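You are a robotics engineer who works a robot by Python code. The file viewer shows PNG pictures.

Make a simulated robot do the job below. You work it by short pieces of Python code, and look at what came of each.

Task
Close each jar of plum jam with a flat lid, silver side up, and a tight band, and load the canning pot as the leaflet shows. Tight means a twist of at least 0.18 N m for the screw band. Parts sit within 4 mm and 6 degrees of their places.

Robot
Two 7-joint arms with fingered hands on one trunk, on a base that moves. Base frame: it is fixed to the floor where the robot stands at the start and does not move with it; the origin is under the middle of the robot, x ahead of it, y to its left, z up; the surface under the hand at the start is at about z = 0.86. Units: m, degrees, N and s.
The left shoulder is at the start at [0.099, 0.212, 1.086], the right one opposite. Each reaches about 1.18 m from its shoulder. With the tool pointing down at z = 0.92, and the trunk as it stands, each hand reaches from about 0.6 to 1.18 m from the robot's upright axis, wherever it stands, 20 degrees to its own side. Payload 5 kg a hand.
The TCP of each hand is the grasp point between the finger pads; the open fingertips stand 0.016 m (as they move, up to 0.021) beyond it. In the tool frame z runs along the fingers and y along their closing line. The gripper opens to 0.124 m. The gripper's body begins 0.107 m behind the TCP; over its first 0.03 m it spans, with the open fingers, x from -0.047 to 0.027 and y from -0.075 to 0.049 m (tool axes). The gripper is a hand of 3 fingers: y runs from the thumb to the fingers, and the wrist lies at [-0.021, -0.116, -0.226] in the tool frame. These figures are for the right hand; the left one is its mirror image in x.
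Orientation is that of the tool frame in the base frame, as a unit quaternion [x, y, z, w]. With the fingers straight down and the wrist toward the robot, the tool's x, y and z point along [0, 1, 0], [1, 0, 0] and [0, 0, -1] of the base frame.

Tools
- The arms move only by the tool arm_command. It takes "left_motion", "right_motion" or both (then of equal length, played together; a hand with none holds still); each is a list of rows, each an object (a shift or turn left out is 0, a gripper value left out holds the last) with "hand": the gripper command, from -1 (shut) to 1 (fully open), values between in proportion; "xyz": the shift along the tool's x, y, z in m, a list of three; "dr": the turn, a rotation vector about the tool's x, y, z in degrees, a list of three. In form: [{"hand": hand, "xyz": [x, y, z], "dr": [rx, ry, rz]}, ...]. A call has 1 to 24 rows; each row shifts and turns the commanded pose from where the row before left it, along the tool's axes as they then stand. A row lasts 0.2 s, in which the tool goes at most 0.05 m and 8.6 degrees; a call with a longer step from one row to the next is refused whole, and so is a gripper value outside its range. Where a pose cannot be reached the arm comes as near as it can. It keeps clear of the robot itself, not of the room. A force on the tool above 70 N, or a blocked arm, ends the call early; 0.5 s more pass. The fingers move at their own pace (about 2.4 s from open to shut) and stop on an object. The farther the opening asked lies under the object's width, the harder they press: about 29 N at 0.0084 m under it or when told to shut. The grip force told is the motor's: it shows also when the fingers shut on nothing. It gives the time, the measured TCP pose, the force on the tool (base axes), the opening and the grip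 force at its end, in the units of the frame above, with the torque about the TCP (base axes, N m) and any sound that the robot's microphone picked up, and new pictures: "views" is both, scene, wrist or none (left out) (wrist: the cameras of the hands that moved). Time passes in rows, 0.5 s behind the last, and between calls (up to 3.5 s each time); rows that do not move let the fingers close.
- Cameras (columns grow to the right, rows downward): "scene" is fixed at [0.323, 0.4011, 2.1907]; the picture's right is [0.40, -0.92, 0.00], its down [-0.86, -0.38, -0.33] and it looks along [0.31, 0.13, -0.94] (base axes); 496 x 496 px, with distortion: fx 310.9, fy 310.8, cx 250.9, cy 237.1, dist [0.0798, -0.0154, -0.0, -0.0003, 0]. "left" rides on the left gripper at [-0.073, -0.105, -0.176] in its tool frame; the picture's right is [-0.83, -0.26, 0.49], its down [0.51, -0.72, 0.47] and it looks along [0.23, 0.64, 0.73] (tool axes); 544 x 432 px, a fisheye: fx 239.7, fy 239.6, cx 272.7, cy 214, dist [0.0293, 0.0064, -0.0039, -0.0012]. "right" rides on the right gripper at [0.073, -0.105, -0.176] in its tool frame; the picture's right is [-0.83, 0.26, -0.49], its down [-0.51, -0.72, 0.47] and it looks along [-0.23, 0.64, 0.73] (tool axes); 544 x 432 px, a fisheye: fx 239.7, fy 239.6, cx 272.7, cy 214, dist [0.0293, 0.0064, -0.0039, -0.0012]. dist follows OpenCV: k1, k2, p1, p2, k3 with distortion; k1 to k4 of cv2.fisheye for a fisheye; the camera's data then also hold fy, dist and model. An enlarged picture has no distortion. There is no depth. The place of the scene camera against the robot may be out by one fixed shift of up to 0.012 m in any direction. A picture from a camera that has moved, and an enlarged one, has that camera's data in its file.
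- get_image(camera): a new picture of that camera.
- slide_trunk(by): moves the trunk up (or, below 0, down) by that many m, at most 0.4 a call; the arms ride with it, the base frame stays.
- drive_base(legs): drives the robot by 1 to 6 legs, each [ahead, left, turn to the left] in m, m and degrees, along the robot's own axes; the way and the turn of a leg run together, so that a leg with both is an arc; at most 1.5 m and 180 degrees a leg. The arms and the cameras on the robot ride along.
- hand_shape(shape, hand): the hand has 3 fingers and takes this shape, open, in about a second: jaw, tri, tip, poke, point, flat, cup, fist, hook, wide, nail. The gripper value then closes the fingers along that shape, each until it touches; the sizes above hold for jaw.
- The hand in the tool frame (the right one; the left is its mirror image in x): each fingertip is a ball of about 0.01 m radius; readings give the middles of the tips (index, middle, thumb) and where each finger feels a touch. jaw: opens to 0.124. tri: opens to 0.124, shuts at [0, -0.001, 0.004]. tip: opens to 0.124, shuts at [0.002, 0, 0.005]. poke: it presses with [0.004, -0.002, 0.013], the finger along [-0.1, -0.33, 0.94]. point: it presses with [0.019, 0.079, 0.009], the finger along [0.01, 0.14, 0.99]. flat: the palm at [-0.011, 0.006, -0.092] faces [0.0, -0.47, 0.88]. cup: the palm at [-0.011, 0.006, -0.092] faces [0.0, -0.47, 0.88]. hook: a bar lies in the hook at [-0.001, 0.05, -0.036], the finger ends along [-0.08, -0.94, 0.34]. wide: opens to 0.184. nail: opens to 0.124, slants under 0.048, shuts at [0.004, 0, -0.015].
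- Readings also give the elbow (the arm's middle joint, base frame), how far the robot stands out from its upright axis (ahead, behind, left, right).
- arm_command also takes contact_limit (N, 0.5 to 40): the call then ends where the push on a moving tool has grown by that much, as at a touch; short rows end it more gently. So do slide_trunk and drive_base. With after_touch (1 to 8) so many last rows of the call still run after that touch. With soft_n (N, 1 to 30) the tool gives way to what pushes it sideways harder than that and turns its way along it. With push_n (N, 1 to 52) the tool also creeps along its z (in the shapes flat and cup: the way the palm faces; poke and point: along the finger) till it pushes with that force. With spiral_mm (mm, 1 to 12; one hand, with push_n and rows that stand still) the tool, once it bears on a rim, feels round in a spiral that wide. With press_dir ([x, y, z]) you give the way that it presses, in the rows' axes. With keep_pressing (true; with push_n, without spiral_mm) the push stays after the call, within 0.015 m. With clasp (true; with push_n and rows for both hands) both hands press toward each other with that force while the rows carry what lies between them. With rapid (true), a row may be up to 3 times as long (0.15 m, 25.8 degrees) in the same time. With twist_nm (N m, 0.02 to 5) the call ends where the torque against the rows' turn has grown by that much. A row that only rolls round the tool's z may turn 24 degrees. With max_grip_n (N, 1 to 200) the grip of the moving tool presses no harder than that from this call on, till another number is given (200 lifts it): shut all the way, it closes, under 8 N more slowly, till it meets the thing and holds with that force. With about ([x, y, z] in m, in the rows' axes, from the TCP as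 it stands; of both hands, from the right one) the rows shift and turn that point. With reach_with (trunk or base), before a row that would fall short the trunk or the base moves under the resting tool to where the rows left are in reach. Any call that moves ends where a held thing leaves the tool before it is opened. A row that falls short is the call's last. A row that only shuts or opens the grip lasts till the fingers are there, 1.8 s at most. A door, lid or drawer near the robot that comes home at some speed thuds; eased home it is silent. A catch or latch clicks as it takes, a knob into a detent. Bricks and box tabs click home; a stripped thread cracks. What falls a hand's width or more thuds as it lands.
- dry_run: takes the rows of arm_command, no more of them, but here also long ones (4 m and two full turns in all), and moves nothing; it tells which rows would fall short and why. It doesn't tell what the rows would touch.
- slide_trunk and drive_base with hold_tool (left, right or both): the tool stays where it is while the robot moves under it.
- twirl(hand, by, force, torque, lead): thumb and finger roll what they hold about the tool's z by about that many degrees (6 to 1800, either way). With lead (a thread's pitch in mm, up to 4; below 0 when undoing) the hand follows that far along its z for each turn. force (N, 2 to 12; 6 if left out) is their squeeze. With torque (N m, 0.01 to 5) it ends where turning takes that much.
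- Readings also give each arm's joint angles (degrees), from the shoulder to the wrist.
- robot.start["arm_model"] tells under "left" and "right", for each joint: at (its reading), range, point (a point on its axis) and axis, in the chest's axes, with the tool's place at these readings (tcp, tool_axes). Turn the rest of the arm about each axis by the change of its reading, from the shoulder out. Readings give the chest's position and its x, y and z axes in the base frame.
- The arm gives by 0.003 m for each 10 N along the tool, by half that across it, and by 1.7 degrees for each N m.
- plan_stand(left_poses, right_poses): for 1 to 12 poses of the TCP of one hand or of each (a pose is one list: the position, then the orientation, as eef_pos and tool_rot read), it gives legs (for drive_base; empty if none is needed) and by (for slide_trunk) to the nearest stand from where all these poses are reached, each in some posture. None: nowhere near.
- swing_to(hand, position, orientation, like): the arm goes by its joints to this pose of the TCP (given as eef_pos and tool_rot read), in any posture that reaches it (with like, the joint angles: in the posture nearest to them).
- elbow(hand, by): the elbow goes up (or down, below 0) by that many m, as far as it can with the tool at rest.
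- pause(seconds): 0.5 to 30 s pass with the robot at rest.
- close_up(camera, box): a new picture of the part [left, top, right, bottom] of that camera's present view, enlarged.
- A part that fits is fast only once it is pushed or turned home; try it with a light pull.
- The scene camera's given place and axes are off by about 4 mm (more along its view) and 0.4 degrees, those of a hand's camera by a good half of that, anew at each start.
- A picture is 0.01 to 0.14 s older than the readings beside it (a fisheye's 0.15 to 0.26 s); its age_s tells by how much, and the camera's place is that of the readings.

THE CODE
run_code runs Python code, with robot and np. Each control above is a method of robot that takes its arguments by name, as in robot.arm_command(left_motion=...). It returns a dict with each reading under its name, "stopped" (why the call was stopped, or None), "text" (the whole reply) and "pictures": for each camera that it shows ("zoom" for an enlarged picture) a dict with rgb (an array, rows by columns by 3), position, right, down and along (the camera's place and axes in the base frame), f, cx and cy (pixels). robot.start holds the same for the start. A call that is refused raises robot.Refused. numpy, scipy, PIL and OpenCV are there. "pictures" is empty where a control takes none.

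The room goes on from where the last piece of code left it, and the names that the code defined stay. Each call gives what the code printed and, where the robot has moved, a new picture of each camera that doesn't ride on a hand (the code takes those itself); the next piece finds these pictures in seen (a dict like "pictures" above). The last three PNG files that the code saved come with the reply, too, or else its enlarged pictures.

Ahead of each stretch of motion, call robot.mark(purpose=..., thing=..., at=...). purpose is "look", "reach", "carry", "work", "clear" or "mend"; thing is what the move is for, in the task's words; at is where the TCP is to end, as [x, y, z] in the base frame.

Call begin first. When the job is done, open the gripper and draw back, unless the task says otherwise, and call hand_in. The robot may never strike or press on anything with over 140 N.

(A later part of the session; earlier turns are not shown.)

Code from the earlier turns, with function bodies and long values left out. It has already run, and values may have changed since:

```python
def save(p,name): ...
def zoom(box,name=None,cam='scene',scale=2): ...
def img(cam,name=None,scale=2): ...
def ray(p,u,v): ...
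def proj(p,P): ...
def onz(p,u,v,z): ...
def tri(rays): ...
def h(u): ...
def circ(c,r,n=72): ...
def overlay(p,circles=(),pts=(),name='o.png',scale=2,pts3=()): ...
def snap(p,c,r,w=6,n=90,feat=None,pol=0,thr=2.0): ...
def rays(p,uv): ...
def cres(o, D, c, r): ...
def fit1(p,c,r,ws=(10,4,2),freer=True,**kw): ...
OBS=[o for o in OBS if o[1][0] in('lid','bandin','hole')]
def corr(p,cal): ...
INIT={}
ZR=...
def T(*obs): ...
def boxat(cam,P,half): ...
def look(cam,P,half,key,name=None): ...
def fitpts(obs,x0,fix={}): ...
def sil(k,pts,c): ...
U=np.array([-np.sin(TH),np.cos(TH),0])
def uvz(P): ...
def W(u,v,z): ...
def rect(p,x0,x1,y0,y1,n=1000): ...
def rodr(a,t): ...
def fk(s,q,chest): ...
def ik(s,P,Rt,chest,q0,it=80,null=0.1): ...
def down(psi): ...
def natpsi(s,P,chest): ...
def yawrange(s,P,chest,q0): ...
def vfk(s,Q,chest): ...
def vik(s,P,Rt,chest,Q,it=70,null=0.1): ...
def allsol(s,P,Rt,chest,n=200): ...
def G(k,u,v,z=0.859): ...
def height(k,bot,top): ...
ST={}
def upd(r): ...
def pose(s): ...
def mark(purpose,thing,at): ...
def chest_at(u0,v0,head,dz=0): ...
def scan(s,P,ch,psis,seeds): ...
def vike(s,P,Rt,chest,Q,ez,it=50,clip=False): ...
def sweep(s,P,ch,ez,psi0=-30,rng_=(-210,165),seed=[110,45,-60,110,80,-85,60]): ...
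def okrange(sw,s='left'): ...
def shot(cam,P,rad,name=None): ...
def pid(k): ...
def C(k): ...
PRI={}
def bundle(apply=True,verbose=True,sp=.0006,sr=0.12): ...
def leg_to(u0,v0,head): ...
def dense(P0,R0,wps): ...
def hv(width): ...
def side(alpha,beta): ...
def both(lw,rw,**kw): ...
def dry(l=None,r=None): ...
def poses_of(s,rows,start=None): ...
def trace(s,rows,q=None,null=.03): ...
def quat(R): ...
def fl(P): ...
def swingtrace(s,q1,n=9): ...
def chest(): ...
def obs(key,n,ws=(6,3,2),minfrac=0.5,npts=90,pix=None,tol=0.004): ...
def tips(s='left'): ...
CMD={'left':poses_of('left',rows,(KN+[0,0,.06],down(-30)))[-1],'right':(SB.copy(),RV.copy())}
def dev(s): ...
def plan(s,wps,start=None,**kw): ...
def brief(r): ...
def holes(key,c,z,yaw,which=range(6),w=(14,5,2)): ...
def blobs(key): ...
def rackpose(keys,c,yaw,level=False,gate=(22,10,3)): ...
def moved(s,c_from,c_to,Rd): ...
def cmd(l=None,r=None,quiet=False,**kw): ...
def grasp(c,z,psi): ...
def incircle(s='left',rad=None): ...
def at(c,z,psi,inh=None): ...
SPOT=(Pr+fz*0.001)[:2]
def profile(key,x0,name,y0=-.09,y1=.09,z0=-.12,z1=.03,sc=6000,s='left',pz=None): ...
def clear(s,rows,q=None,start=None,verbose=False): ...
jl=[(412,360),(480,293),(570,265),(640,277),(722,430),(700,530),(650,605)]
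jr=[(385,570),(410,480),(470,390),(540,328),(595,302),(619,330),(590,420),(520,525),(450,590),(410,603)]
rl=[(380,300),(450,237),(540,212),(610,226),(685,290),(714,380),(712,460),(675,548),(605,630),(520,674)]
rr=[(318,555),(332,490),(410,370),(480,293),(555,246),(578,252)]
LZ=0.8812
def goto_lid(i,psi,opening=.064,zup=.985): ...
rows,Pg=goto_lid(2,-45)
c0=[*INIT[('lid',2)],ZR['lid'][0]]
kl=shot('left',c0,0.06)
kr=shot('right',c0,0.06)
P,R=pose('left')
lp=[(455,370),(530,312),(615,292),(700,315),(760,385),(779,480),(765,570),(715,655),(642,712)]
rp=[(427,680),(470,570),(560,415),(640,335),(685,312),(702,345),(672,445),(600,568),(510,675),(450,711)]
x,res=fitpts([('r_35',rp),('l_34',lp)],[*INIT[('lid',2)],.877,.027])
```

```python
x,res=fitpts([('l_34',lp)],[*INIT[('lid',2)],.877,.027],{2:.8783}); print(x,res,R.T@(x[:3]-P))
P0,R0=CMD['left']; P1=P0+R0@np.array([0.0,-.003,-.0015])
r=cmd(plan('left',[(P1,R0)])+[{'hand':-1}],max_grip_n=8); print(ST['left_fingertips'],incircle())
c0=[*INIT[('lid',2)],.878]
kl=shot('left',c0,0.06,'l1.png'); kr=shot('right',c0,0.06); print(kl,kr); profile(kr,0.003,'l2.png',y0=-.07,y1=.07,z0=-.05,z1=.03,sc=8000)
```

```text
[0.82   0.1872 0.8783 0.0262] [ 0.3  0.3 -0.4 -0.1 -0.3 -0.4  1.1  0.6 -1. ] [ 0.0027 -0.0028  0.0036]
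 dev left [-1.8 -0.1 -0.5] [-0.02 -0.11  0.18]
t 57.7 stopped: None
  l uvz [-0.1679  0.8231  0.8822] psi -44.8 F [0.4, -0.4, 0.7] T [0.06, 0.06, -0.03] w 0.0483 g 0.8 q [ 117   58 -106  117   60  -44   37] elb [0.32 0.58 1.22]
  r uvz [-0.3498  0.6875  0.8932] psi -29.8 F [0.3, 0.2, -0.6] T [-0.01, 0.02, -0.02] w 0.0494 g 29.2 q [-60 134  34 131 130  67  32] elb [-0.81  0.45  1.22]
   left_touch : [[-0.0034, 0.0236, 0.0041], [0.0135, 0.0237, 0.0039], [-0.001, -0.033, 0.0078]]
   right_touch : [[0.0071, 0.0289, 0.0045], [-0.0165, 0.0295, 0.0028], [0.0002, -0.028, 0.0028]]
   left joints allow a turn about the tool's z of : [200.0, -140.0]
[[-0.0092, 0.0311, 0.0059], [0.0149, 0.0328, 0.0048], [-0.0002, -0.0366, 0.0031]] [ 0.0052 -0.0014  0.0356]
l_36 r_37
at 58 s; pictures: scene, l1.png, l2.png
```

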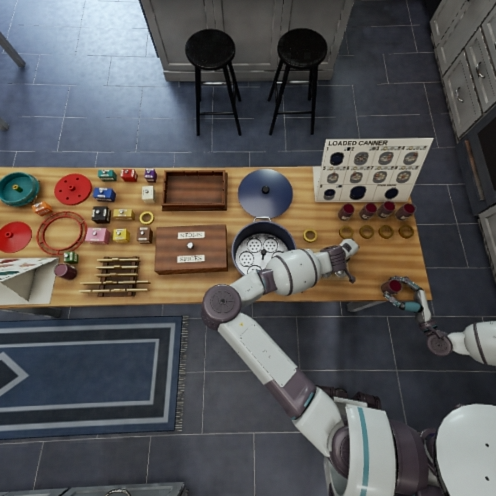

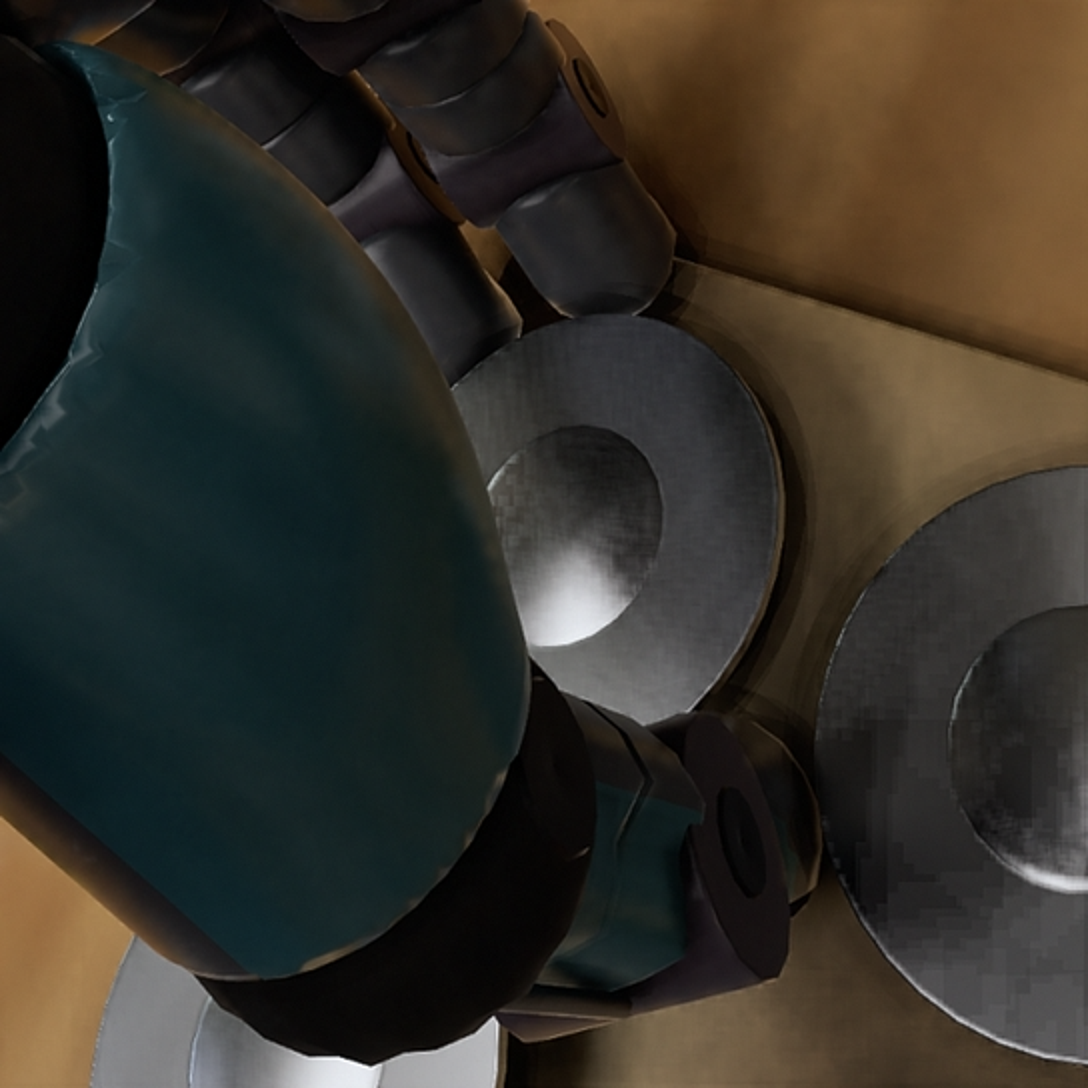

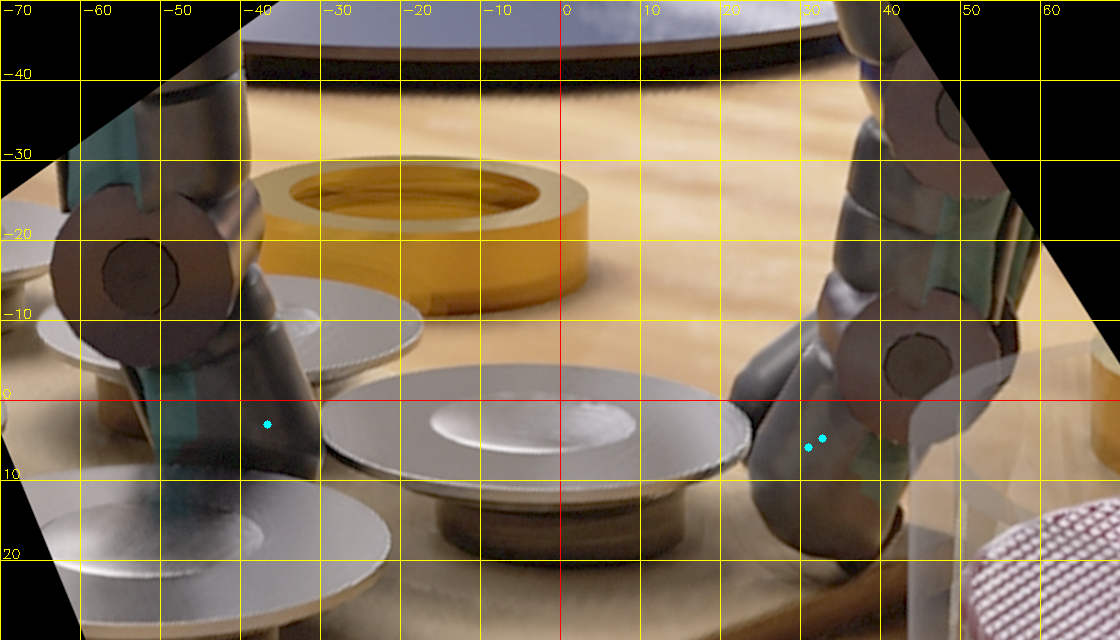

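```python
r=upd(robot.pause(seconds=0.6)); brief(r); print(ST['left_fingertips'],incircle())
kl=shot('left',c0,0.06,'l1.png'); kr=shot('right',c0,0.06); print(kl,kr); profile(kr,0.003,'l2.png',y0=-.07,y1=.07,z0=-.05,z1=.03,sc=8000)
```

```text
t 58.3 stopped: None
  l uvz [-0.1679  0.8233  0.8819] psi -44.8 F [0.1, 0.3, -0.2] T [0.01, -0.02, 0.02] w 0.0407 g 0.0 q [ 117   58 -106  117   60  -44   37] elb [0.32 0.58 1.22]
  r uvz [-0.3498  0.6875  0.8932] psi -29.8 F [-0.4, 1.0, -1.1] T [0.03, 0.0, 0.0] w 0.0494 g 29.1 q [-60 134  34 131 130  67  32] elb [-0.81  0.45  1.22]
   left_mean force : [-0.07, 0.2, 0.41]
   right_mean force : [0.62, 0.13, -0.19]
   right_touch : [[0.0077, 0.0295, 0.0041], [-0.0159, 0.0298, 0.0031], [0.0001, -0.0283, 0.0022]]
[[-0.0078, 0.0258, 0.0036], [0.0162, 0.029, 0.0042], [0.0001, -0.0273, 0.0035]] [0.0077 0.001  0.0293]
l_38 r_39
at 58 s; pictures: scene, l1.png, l2.png
```

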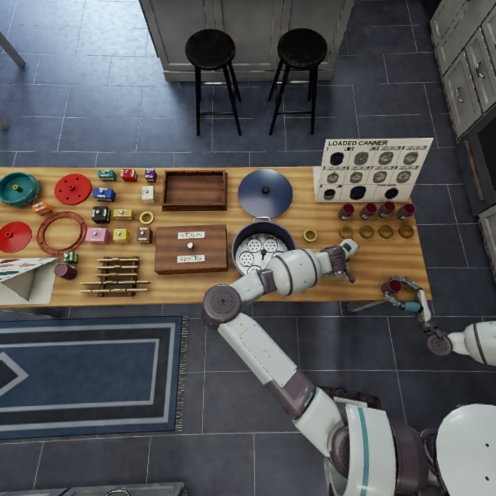

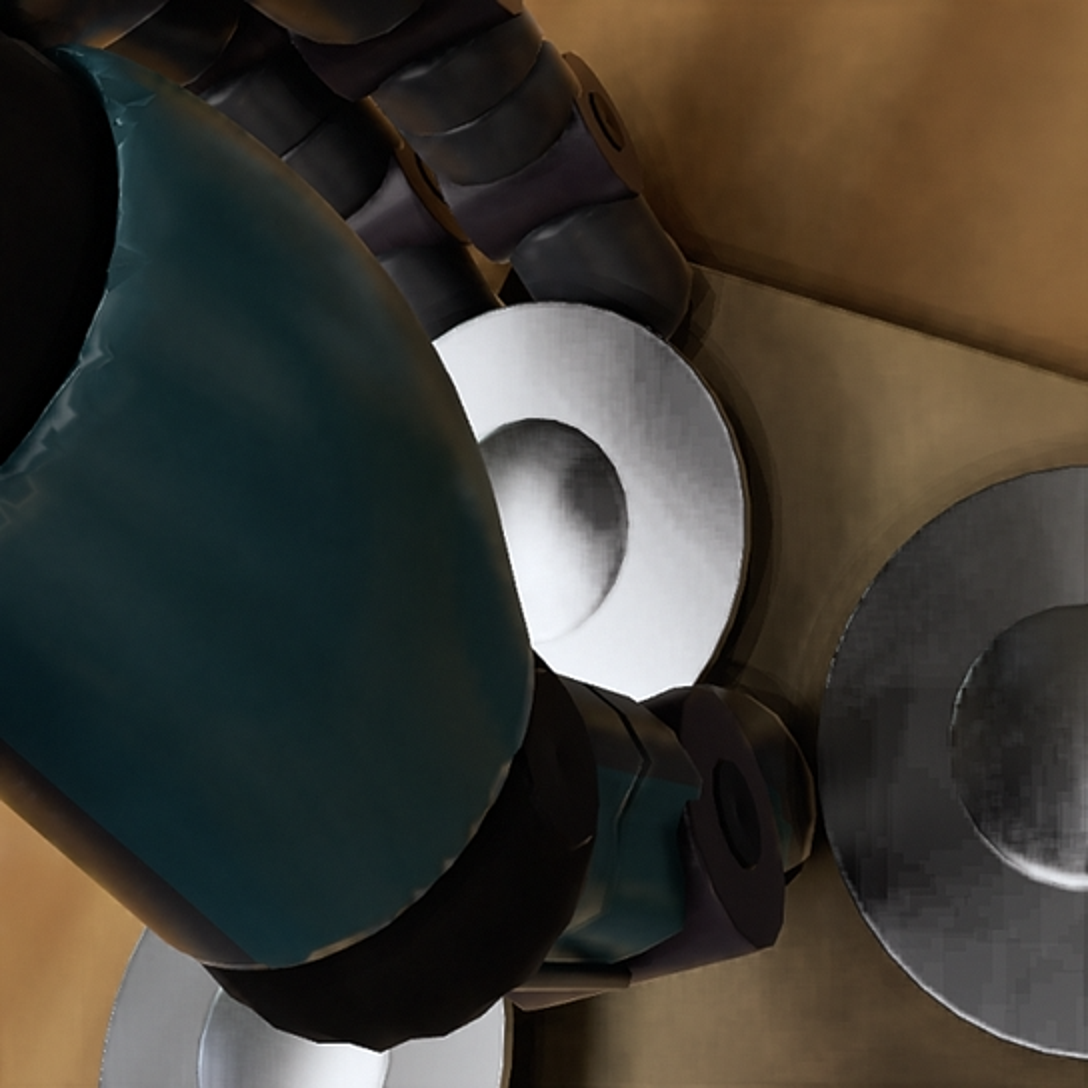

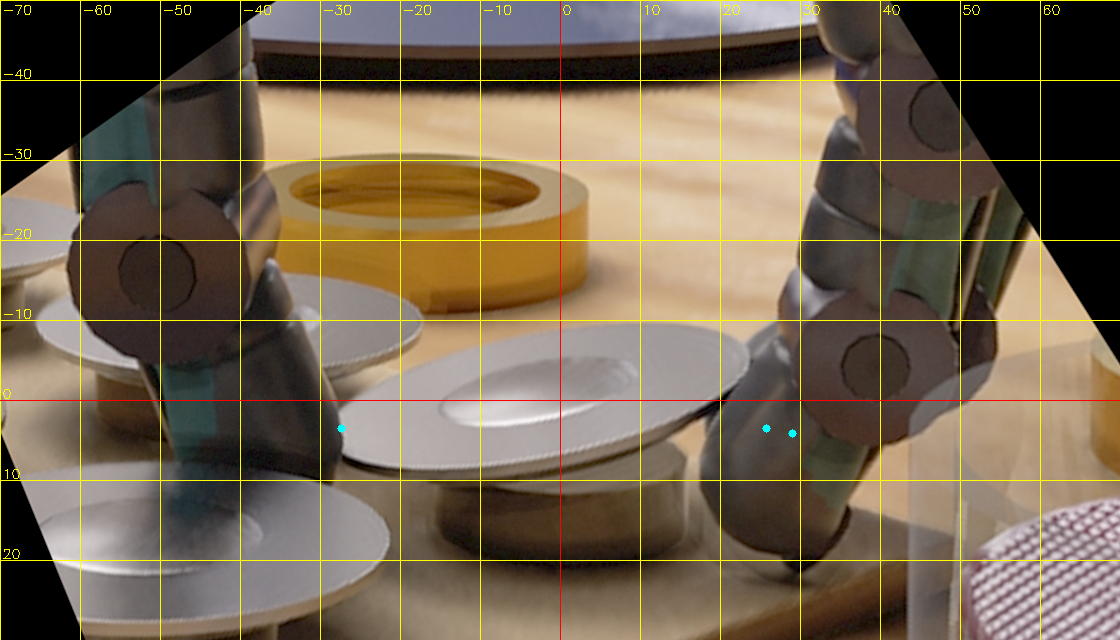

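```python
kl=shot('left',c0,0.07,'l1.png'); kr=shot('right',c0,0.07); print(kl,kr); profile(kr,0.003,'l2.png',y0=-.07,y1=.07,z0=-.06,z1=.03,sc=8000)
r=robot.get_image(camera='left'); print({k:v for k,v in r.items() if k!='pictures'})
```

```text
l_40 r_41
{'stopped': None, 'text': 'taken', 'taken': ''}
at 58 s; pictures: l1.png, l2.png
```

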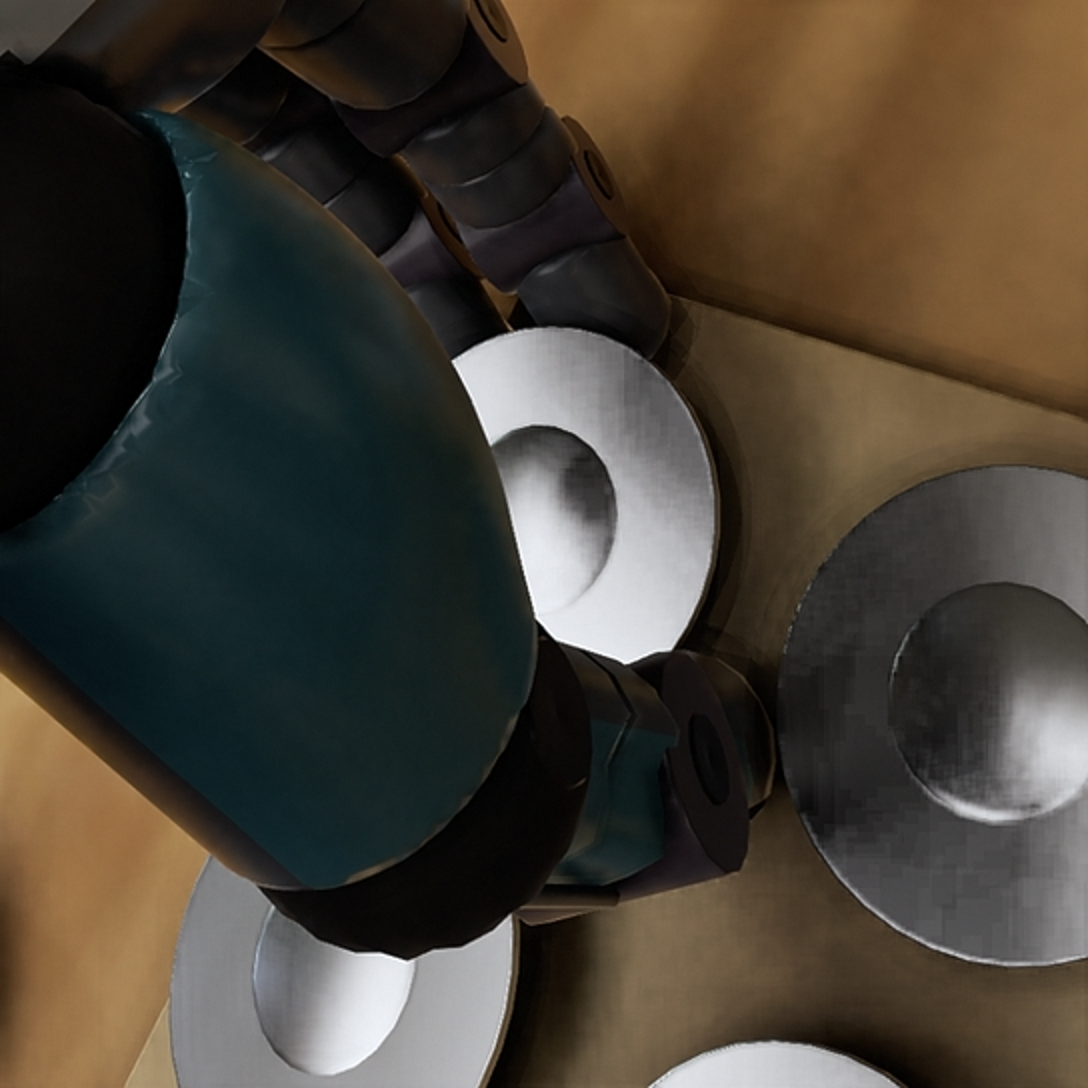

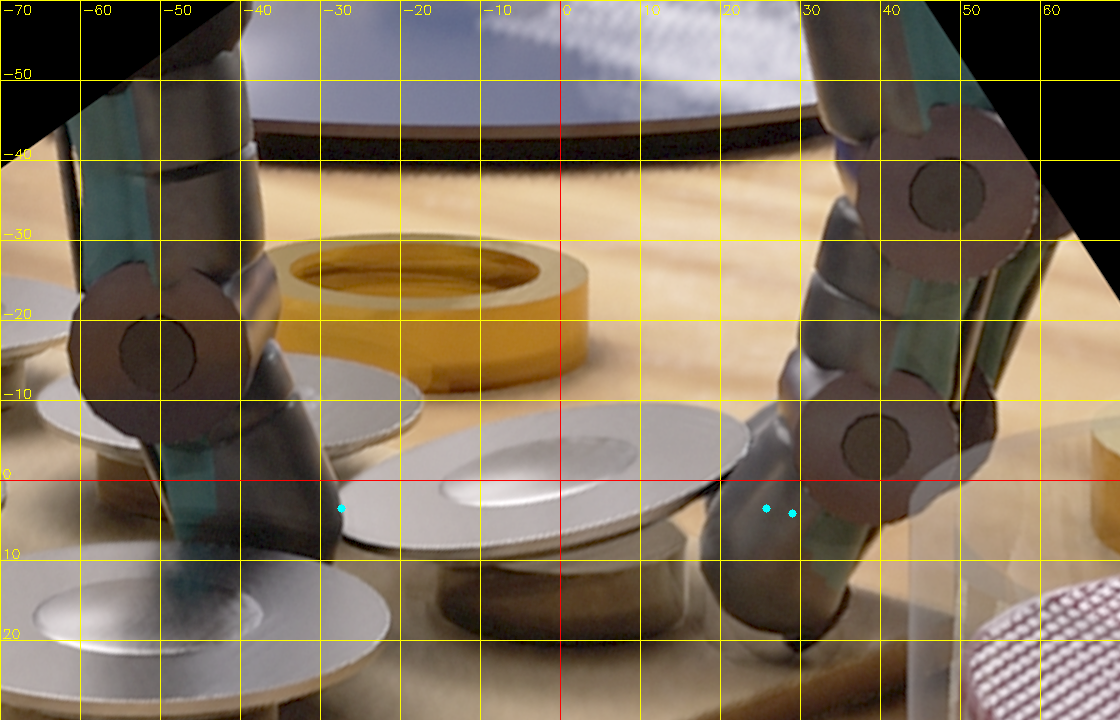

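```python
STILL=[{},{}]
mark('mend','flat lid',CMD['left'][0])
r=cmd([{'hand':hv(.060)},{},{}],max_grip_n=200); print(ST['left_fingertips'])
kl=shot('left',c0,0.06,'l1.png'); kr=shot('right',c0,0.06); print(kl,kr); profile(kr,0.003,'l2.png',y0=-.07,y1=.07,z0=-.05,z1=.03,sc=8000)
```

```text
dev left [-1.9  0.  -0.5] [-0.15 -0.2   0.18]
t 59.4 stopped: None
  l uvz [-0.1679  0.8232  0.8822] psi -44.8 F [-0.7, 0.1, 1.8] T [0.03, -0.02, -0.04] w 0.0604 g 0.2 q [ 117   58 -106  117   60  -44   37] elb [0.32 0.58 1.22]
  r uvz [-0.3498  0.6875  0.8932] psi -29.8 F [0.5, 2.1, -1.0] T [-0.01, 0.0, -0.02] w 0.0494 g 28.9 q [-60 134  34 131 130  67  32] elb [-0.81  0.45  1.22]
   left_mean force : [-0.23, 0.05, 0.48]
   right_mean force : [0.22, 0.56, 0.16]
   right_touch : [[0.0069, 0.0294, 0.0039], [-0.0163, 0.0302, 0.0037], [-0.0001, -0.0281, 0.0019]]
   left joints allow a turn about the tool's z of : [200.0, -140.0]
[[-0.0075, 0.0399, 0.0044], [0.016, 0.0396, 0.0049], [0.0, -0.0409, 0.0032]]
l_42 r_43
at 59 s; pictures: scene, l1.png, l2.png
```

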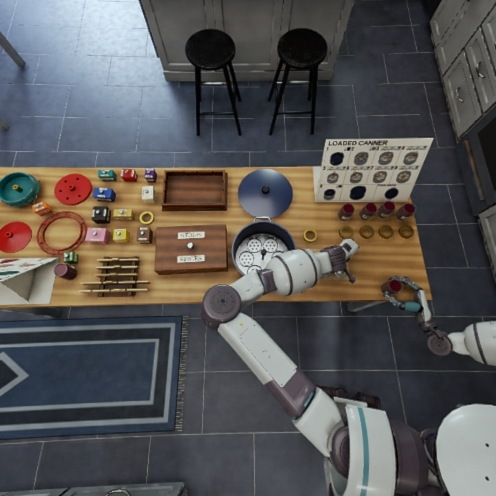

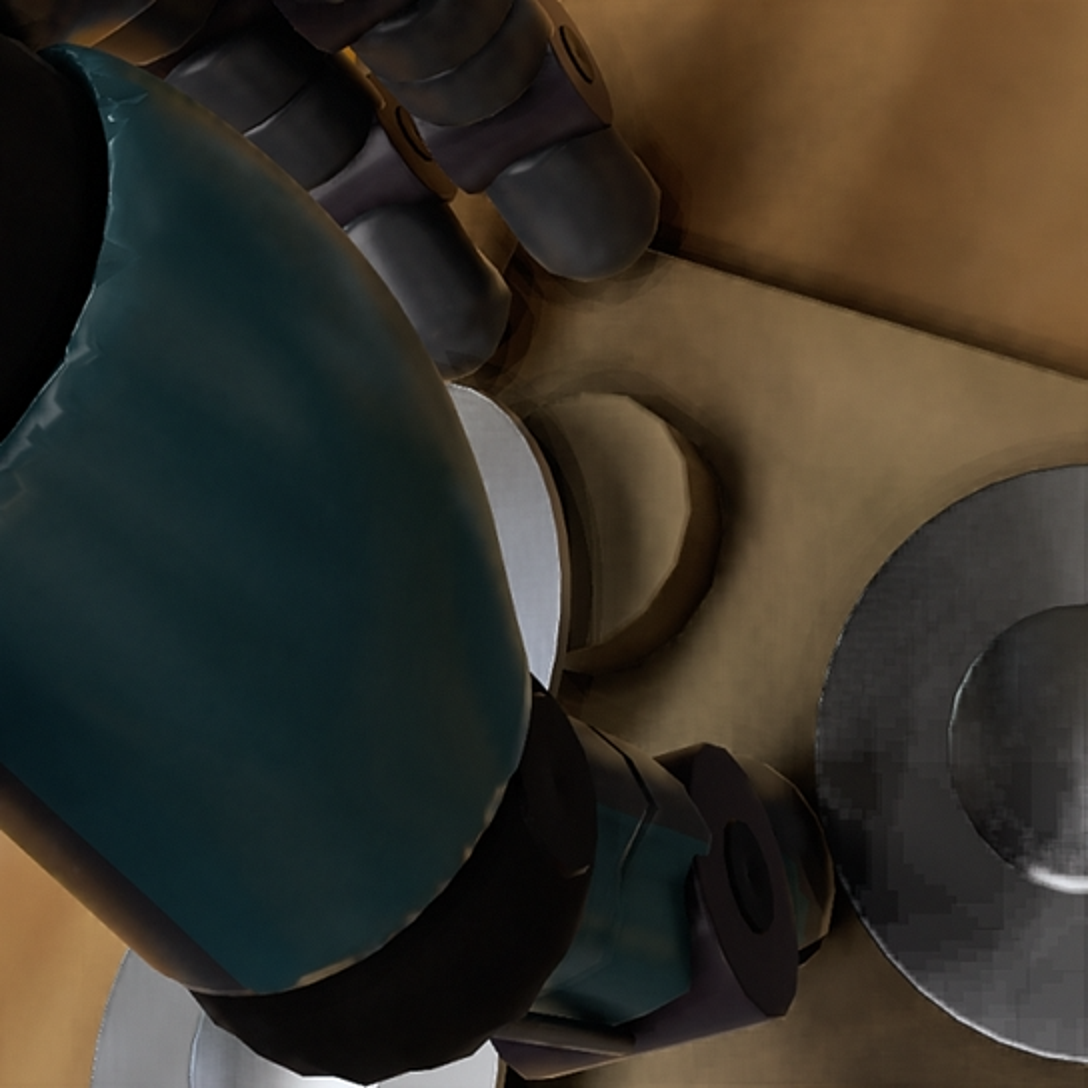

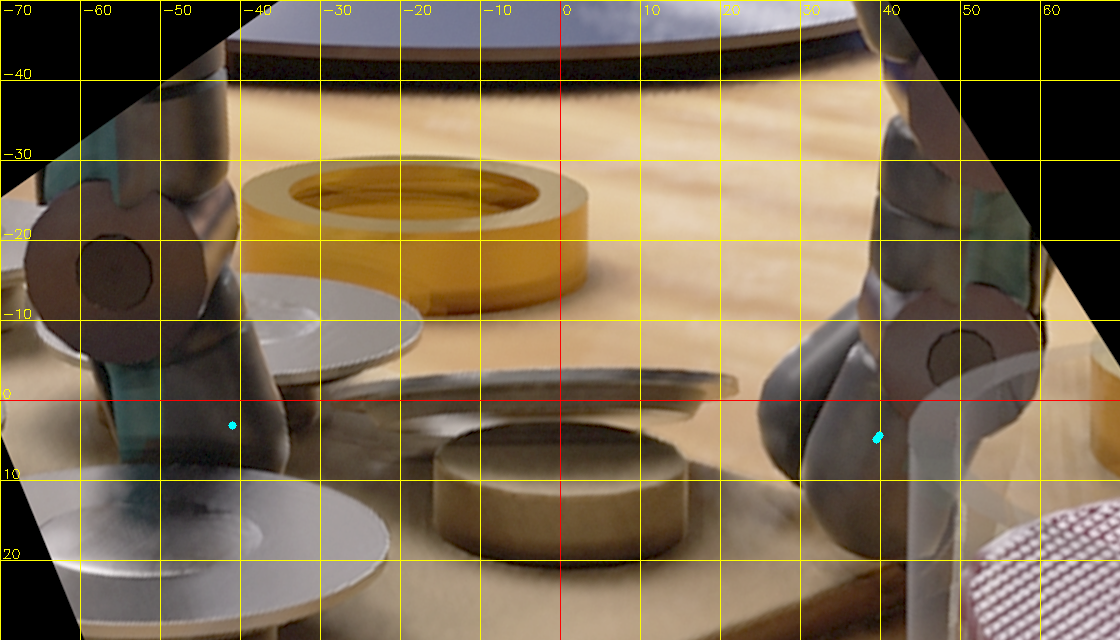

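```python
r=upd(robot.pause(seconds=0.8)); brief(r)
kl=shot('left',c0,0.09,'l1.png'); kr=shot('right',c0,0.07); ks=shot('scene',c0,0.09,'l3.png'); print(kl,kr,ks); profile(kr,0.003,'l2.png',y0=-.07,y1=.07,z0=-.05,z1=.03,sc=8000)
```

```text
t 60.2 stopped: None
  l uvz [-0.1679  0.8232  0.8822] psi -44.8 F [-0.5, 0.3, 0.1] T [-0.01, 0.04, 0.01] w 0.0604 g 0.0 q [ 117   58 -106  117   60  -44   37] elb [0.32 0.58 1.22]
  r uvz [-0.3498  0.6875  0.8932] psi -29.8 F [0.1, 0.3, -0.5] T [0.03, -0.03, -0.01] w 0.0494 g 28.9 q [-60 134  34 131 130  67  32] elb [-0.81  0.45  1.22]
   left_mean force : [-0.33, -0.19, 0.33]
   right_mean force : [-0.03, 0.6, -0.12]
   right_touch : [[0.0085, 0.0287, 0.0041], [-0.0155, 0.0302, 0.0036], [0.0, -0.0276, 0.0018]]
l_44 r_45 s_46
at 60 s; pictures: scene, l1.png, l3.png, l2.png
```

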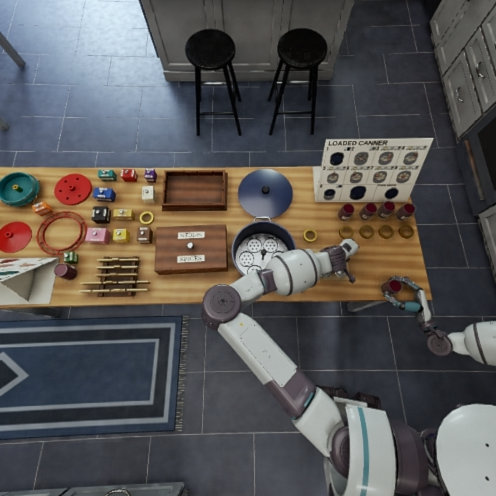

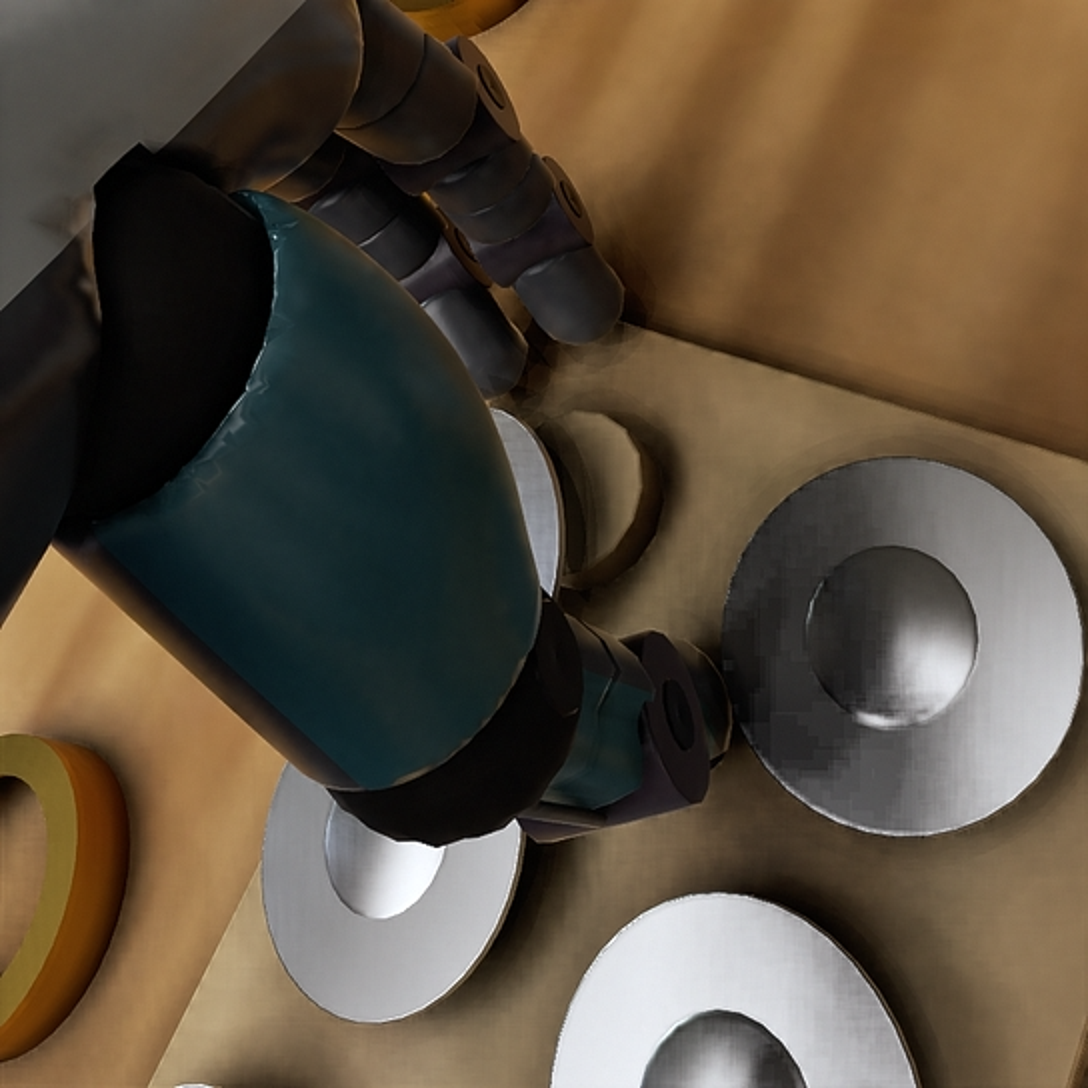

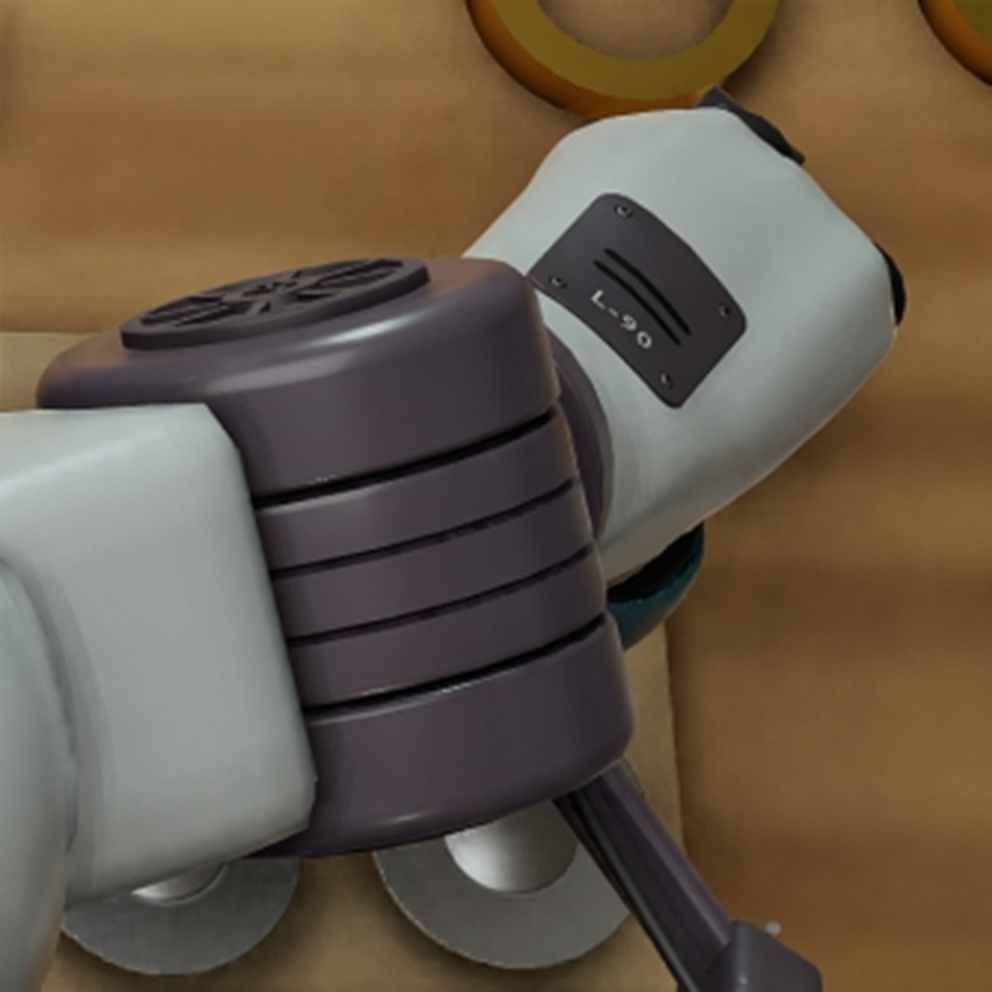

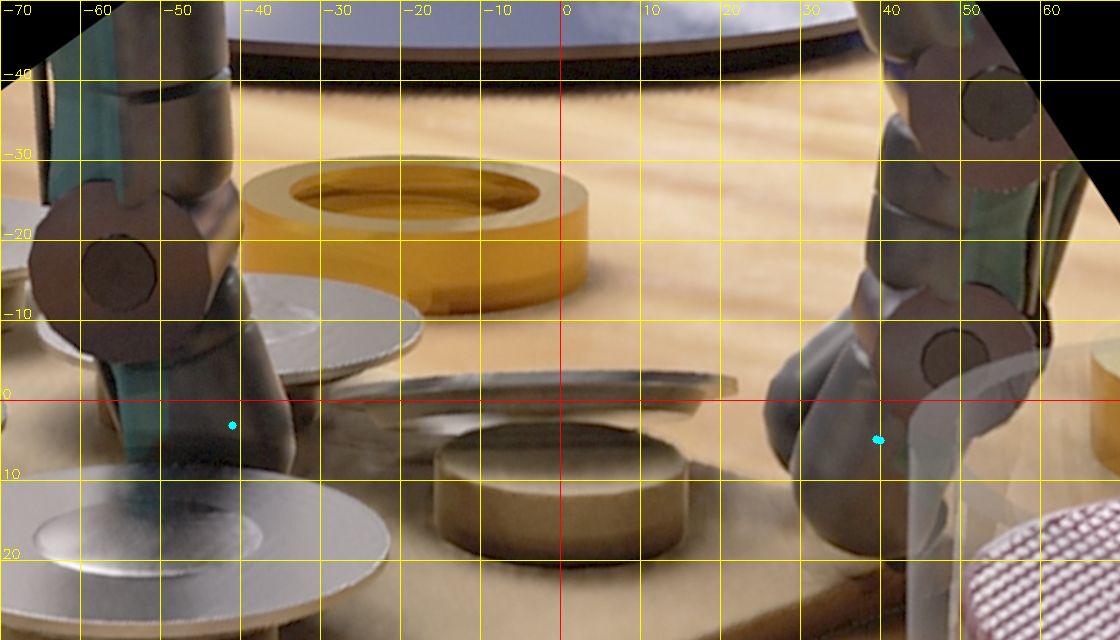

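```python
OBS2=len(OBS)
k=shot('left',[*INIT[('lid',4)],.878],0.11)
for i in (0,1,3,4,5): obs(k,('lid',i),ws=(12,5,2),minfrac=.55,tol=.008)
overlay(C(k),[([*INIT[('lid',i)],ZR['lid'][0]],.027) for i in range(6)],pts=np.vstack([o[2] for o in OBS if o[0]==k]),name='l1.png')
k=shot('right',[*INIT[('lid',4)],.878],0.11)
for i in (3,4,5): obs(k,('lid',i),ws=(10,4,2),minfrac=.55,tol=.03)
overlay(C(k),[([*INIT[('lid',i)],ZR['lid'][0]],.027) for i in range(6)],pts=np.vstack([o[2] for o in OBS if o[0]==k]),name='l2.png')
PRI['lid']=(0.8782,0.0006)
bundle(verbose=2)
```

```text
l_47 ('lid', 0) [0.1 1.5] 90 0.4 
l_47 ('lid', 1) [0.5 1.6] 57 0.36 
l_47 ('lid', 3) [-0.2  1.3] 90 0.22 
l_47 ('lid', 4) [0.2 1.1] 90 0.17 
l_47 ('lid', 5) [0.5 0.8] 87 0.36 
r_48 ('lid', 3) [-0.1 12.6] 83 0.33 
r_48 ('lid', 4) [ 0.6 10.6] 79 0.53 
r_48 ('lid', 5) [0.4 9. ] 69 0.54 
s [ 4.1 -3.2  6.1] [-0.25  0.14  0.06] sd [1.9 2.1 1.7]
r [-0.3  0.1  1.5] [0.11 0.18 0.2 ] sd [0.8 1.  0.9]
l [-1.9 -1.2 -3.3] [ 0.14  0.22 -0.06] sd [0.9 0.9 0.9]
bandin [0.8719 0.0215] [0.0006 0.0001]
hole [0.8675 0.0039] [0.0005 0.    ]
lid [0.8783 0.0271] [0.0005 0.    ]
potout [0.9949 0.1297] [0.0006 0.0002]
('bandin', 1) [0.9433 0.1972] [-0.3  0.9] [1.3 1. ]
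('bandin', 2) [0.982  0.1143] [-0.4  1. ] [1.3 1. ]
('bandin', 3) [1.0154 0.0368] [-0.4  1.1] [1.3 1.1]
('bandin', 4) [ 1.0514 -0.0431] [-0.5  1.3] [1.4 1.1]
('hole', 0) [0.864  0.0469] [-0.2  1.1] [1.2 1. ]
('hole', 1) [ 0.9051 -0.0111] [-0.2  1.2] [1.2 1. ]
('hole', 2) [ 0.8754 -0.0754] [-0.2  1.2] [1.2 1. ]
('hole', 3) [ 0.8051 -0.0821] [-0.1  1.2] [1.2 1. ]
('hole', 4) [ 0.7641 -0.0243] [-0.   1.1] [1.2 0.9]
('hole', 5) [0.7936 0.0401] [-0.1  1.1] [1.2 0.9]
('lid', 0) [0.7714 0.3153] [-0.1  0.8] [1.2 1. ]
('lid', 1) [0.7995 0.2493] [-0.1  0.8] [1.2 1. ]
('lid', 2) [0.8233 0.1897] [-0.1  0.9] [1.2 0.9]
('lid', 3) [0.7068 0.2886] [-0.   0.8] [1.2 0.9]
('lid', 4) [0.7327 0.2258] [-0.   0.9] [1.2 0.9]
('lid', 5) [0.7608 0.1647] [-0.1  0.9] [1.2 0.9]
('potout', 0) [0.6793 0.4922] [0.1 0.5] [1.2 1. ]
('l', np.float64(0.3855), np.float64(0.4393), np.float64(1.2922)) [ 0.2 -0.1  0.4] [-0.1   0.04  0.11]
('l', np.float64(0.3872), np.float64(0.4406), np.float64(1.4397)) [ 0.1  0.2 -0.5] [-0.03  0.14 -0.13]
('l', np.float64(0.4625), np.float64(0.3818), np.float64(1.4424)) [-0.2 -0.7 -0.1] [ 0.27 -0.01 -0.08]
('l', np.float64(0.6943), np.float64(0.1537), np.float64(1.0567)) [0.4 0.1 0.1] [0.01 0.09 0.05]
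('l', np.float64(0.7223), np.float64(-0.0804), np.float64(1.2136)) [-0.8  0.5 -0.2] [-0.09 -0.18  0.03]
('r', np.float64(0.5713), np.float64(0.0883), np.float64(1.388)) [-0.3  0.3  0.9] [ 0.01 -0.01  0.06]
('r', np.float64(0.5732), np.float64(0.089), np.float64(1.5358)) [ 0.6 -0.3 -1.6] [0.01 0.02 0.07]
('r', np.float64(0.6498), np.float64(-0.1826), np.float64(0.9989)) [ 0.7 -0.2  0.2] [ 0.03  0.11 -0.06]
('r', np.float64(0.7232), np.float64(-0.3715), np.float64(1.0461)) [-0.3 -0.2  0.1] [0.05 0.03 0.08]
('r', np.float64(0.7321), np.float64(0.0888), np.float64(1.5385)) [-0.8  0.4  0.5] [-0.05 -0.09 -0.07]
cost 1111.5 blocks 109 it 5
at 60 s; pictures: l1.png, l2.png
```

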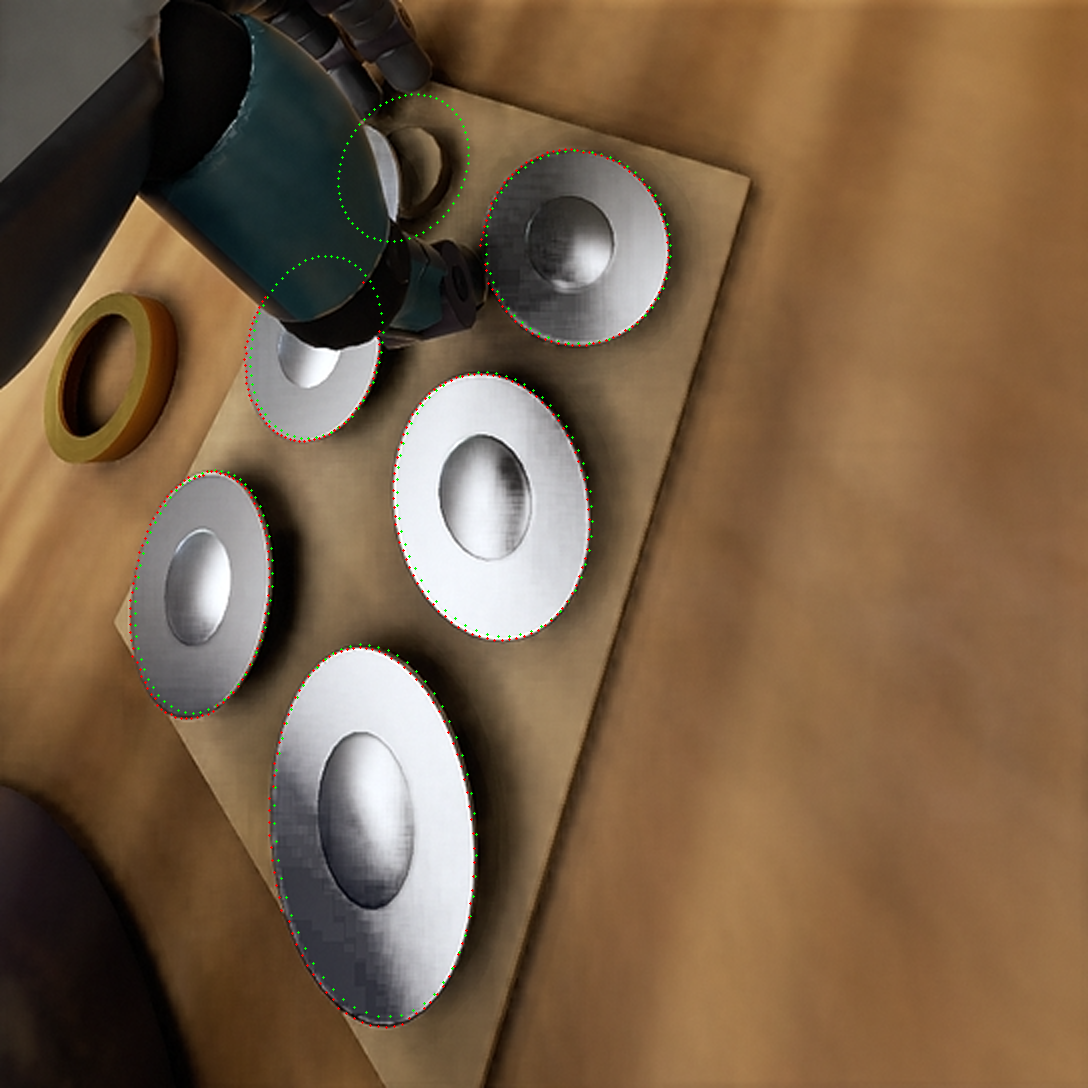

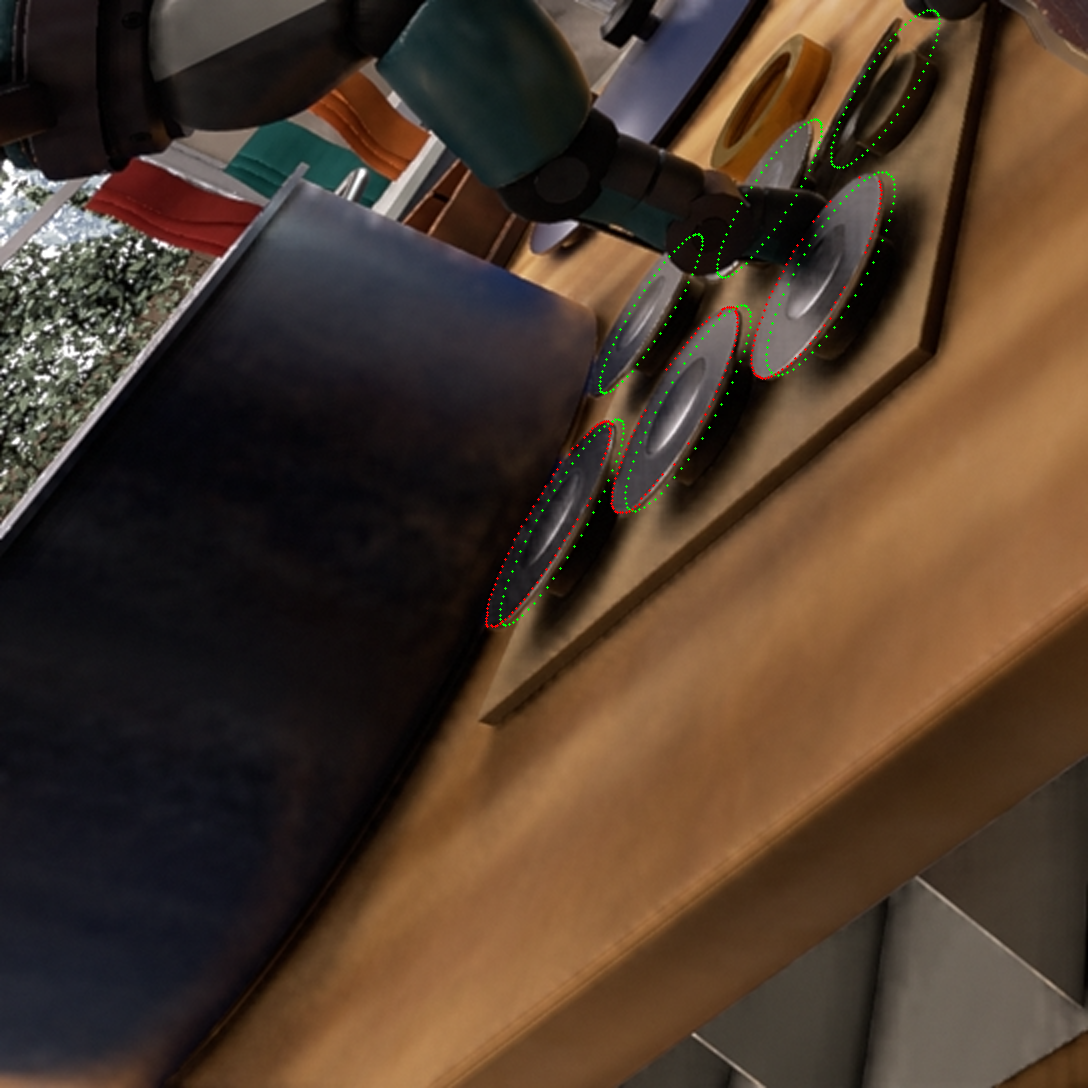

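```python
INH=np.array([.0037,.001,0])
def settle(n=2): return [{} for _ in range(n)]
Pg,Rg=at(INIT[('lid',5)],0.8838,-42); Pg=Pg+U*.0018
P0,R0=CMD['left']
rows=plan('left',[(P0+[0,0,.034],R0,{'r':.015}),(Pg+[0,0,.032],Rg,{'r':.015,'v':.03}),(Pg,Rg,{'v':.012})])+settle()
mark('reach','flat lid',Pg); r=cmd(rows); print(ST['left_fingertips'])
def lidfit(key,c,ws=(14,5,2),r=.0271):
    cc,r,e,rms=fit1(C(key),c,r,ws=ws,freer=False); P,R=pose('left'); print(key,'lid',cc,len(e),round(rms,2),'in hand',(R.T@(cc-P)*1000).round(1)); overlay(C(key),[(cc,r)],pts=e,pts3=list(tips()),name=key[0]+'.png'); return cc
c0=[*INIT[('lid',5)],.8783]
kl=shot('left',c0,0.05); kr=shot('right',c0,0.06); cc=lidfit(kl,c0); profile(kr,0.003,'l2.png',y0=-.07,y1=.07,z0=-.05,z1=.03,sc=8000)
```

```text
dev left [-0.8 -1.1  0.1] [-0.11  0.02 -0.12]
t 62.1 stopped: None
  l uvz [-0.164   0.7569  0.8839] psi -42.1 F [0.3, 0.1, 0.7] T [0.0, -0.01, -0.01] w 0.0605 g 0.1 q [ 117   62 -106  128   52  -49   48] elb [0.34 0.56 1.22]
  r uvz [-0.3501  0.6873  0.8932] psi -29.8 F [-0.1, -0.9, -0.1] T [0.01, 0.04, -0.01] w 0.0494 g 28.9 q [-60 134  34 131 131  67  32] elb [-0.82  0.45  1.21]
   left_mean force : [0.08, 0.28, -0.07]
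   right_mean force : [0.01, 0.28, 0.7]
   right_touch : [[0.008, 0.0289, 0.0043], [-0.0156, 0.0296, 0.0024], [0.0006, -0.0277, 0.0021]]
   left joints allow a turn about the tool's z of : [210.0, -120.0]
[[-0.0086, 0.04, 0.005], [0.016, 0.0396, 0.0049], [0.0, -0.0409, 0.0032]]
l_49 lid [0.7604 0.1656 0.8783] 37 0.45 in hand [4.3 1.9 5.6]
at 62 s; pictures: scene, l.png, l2.png
```

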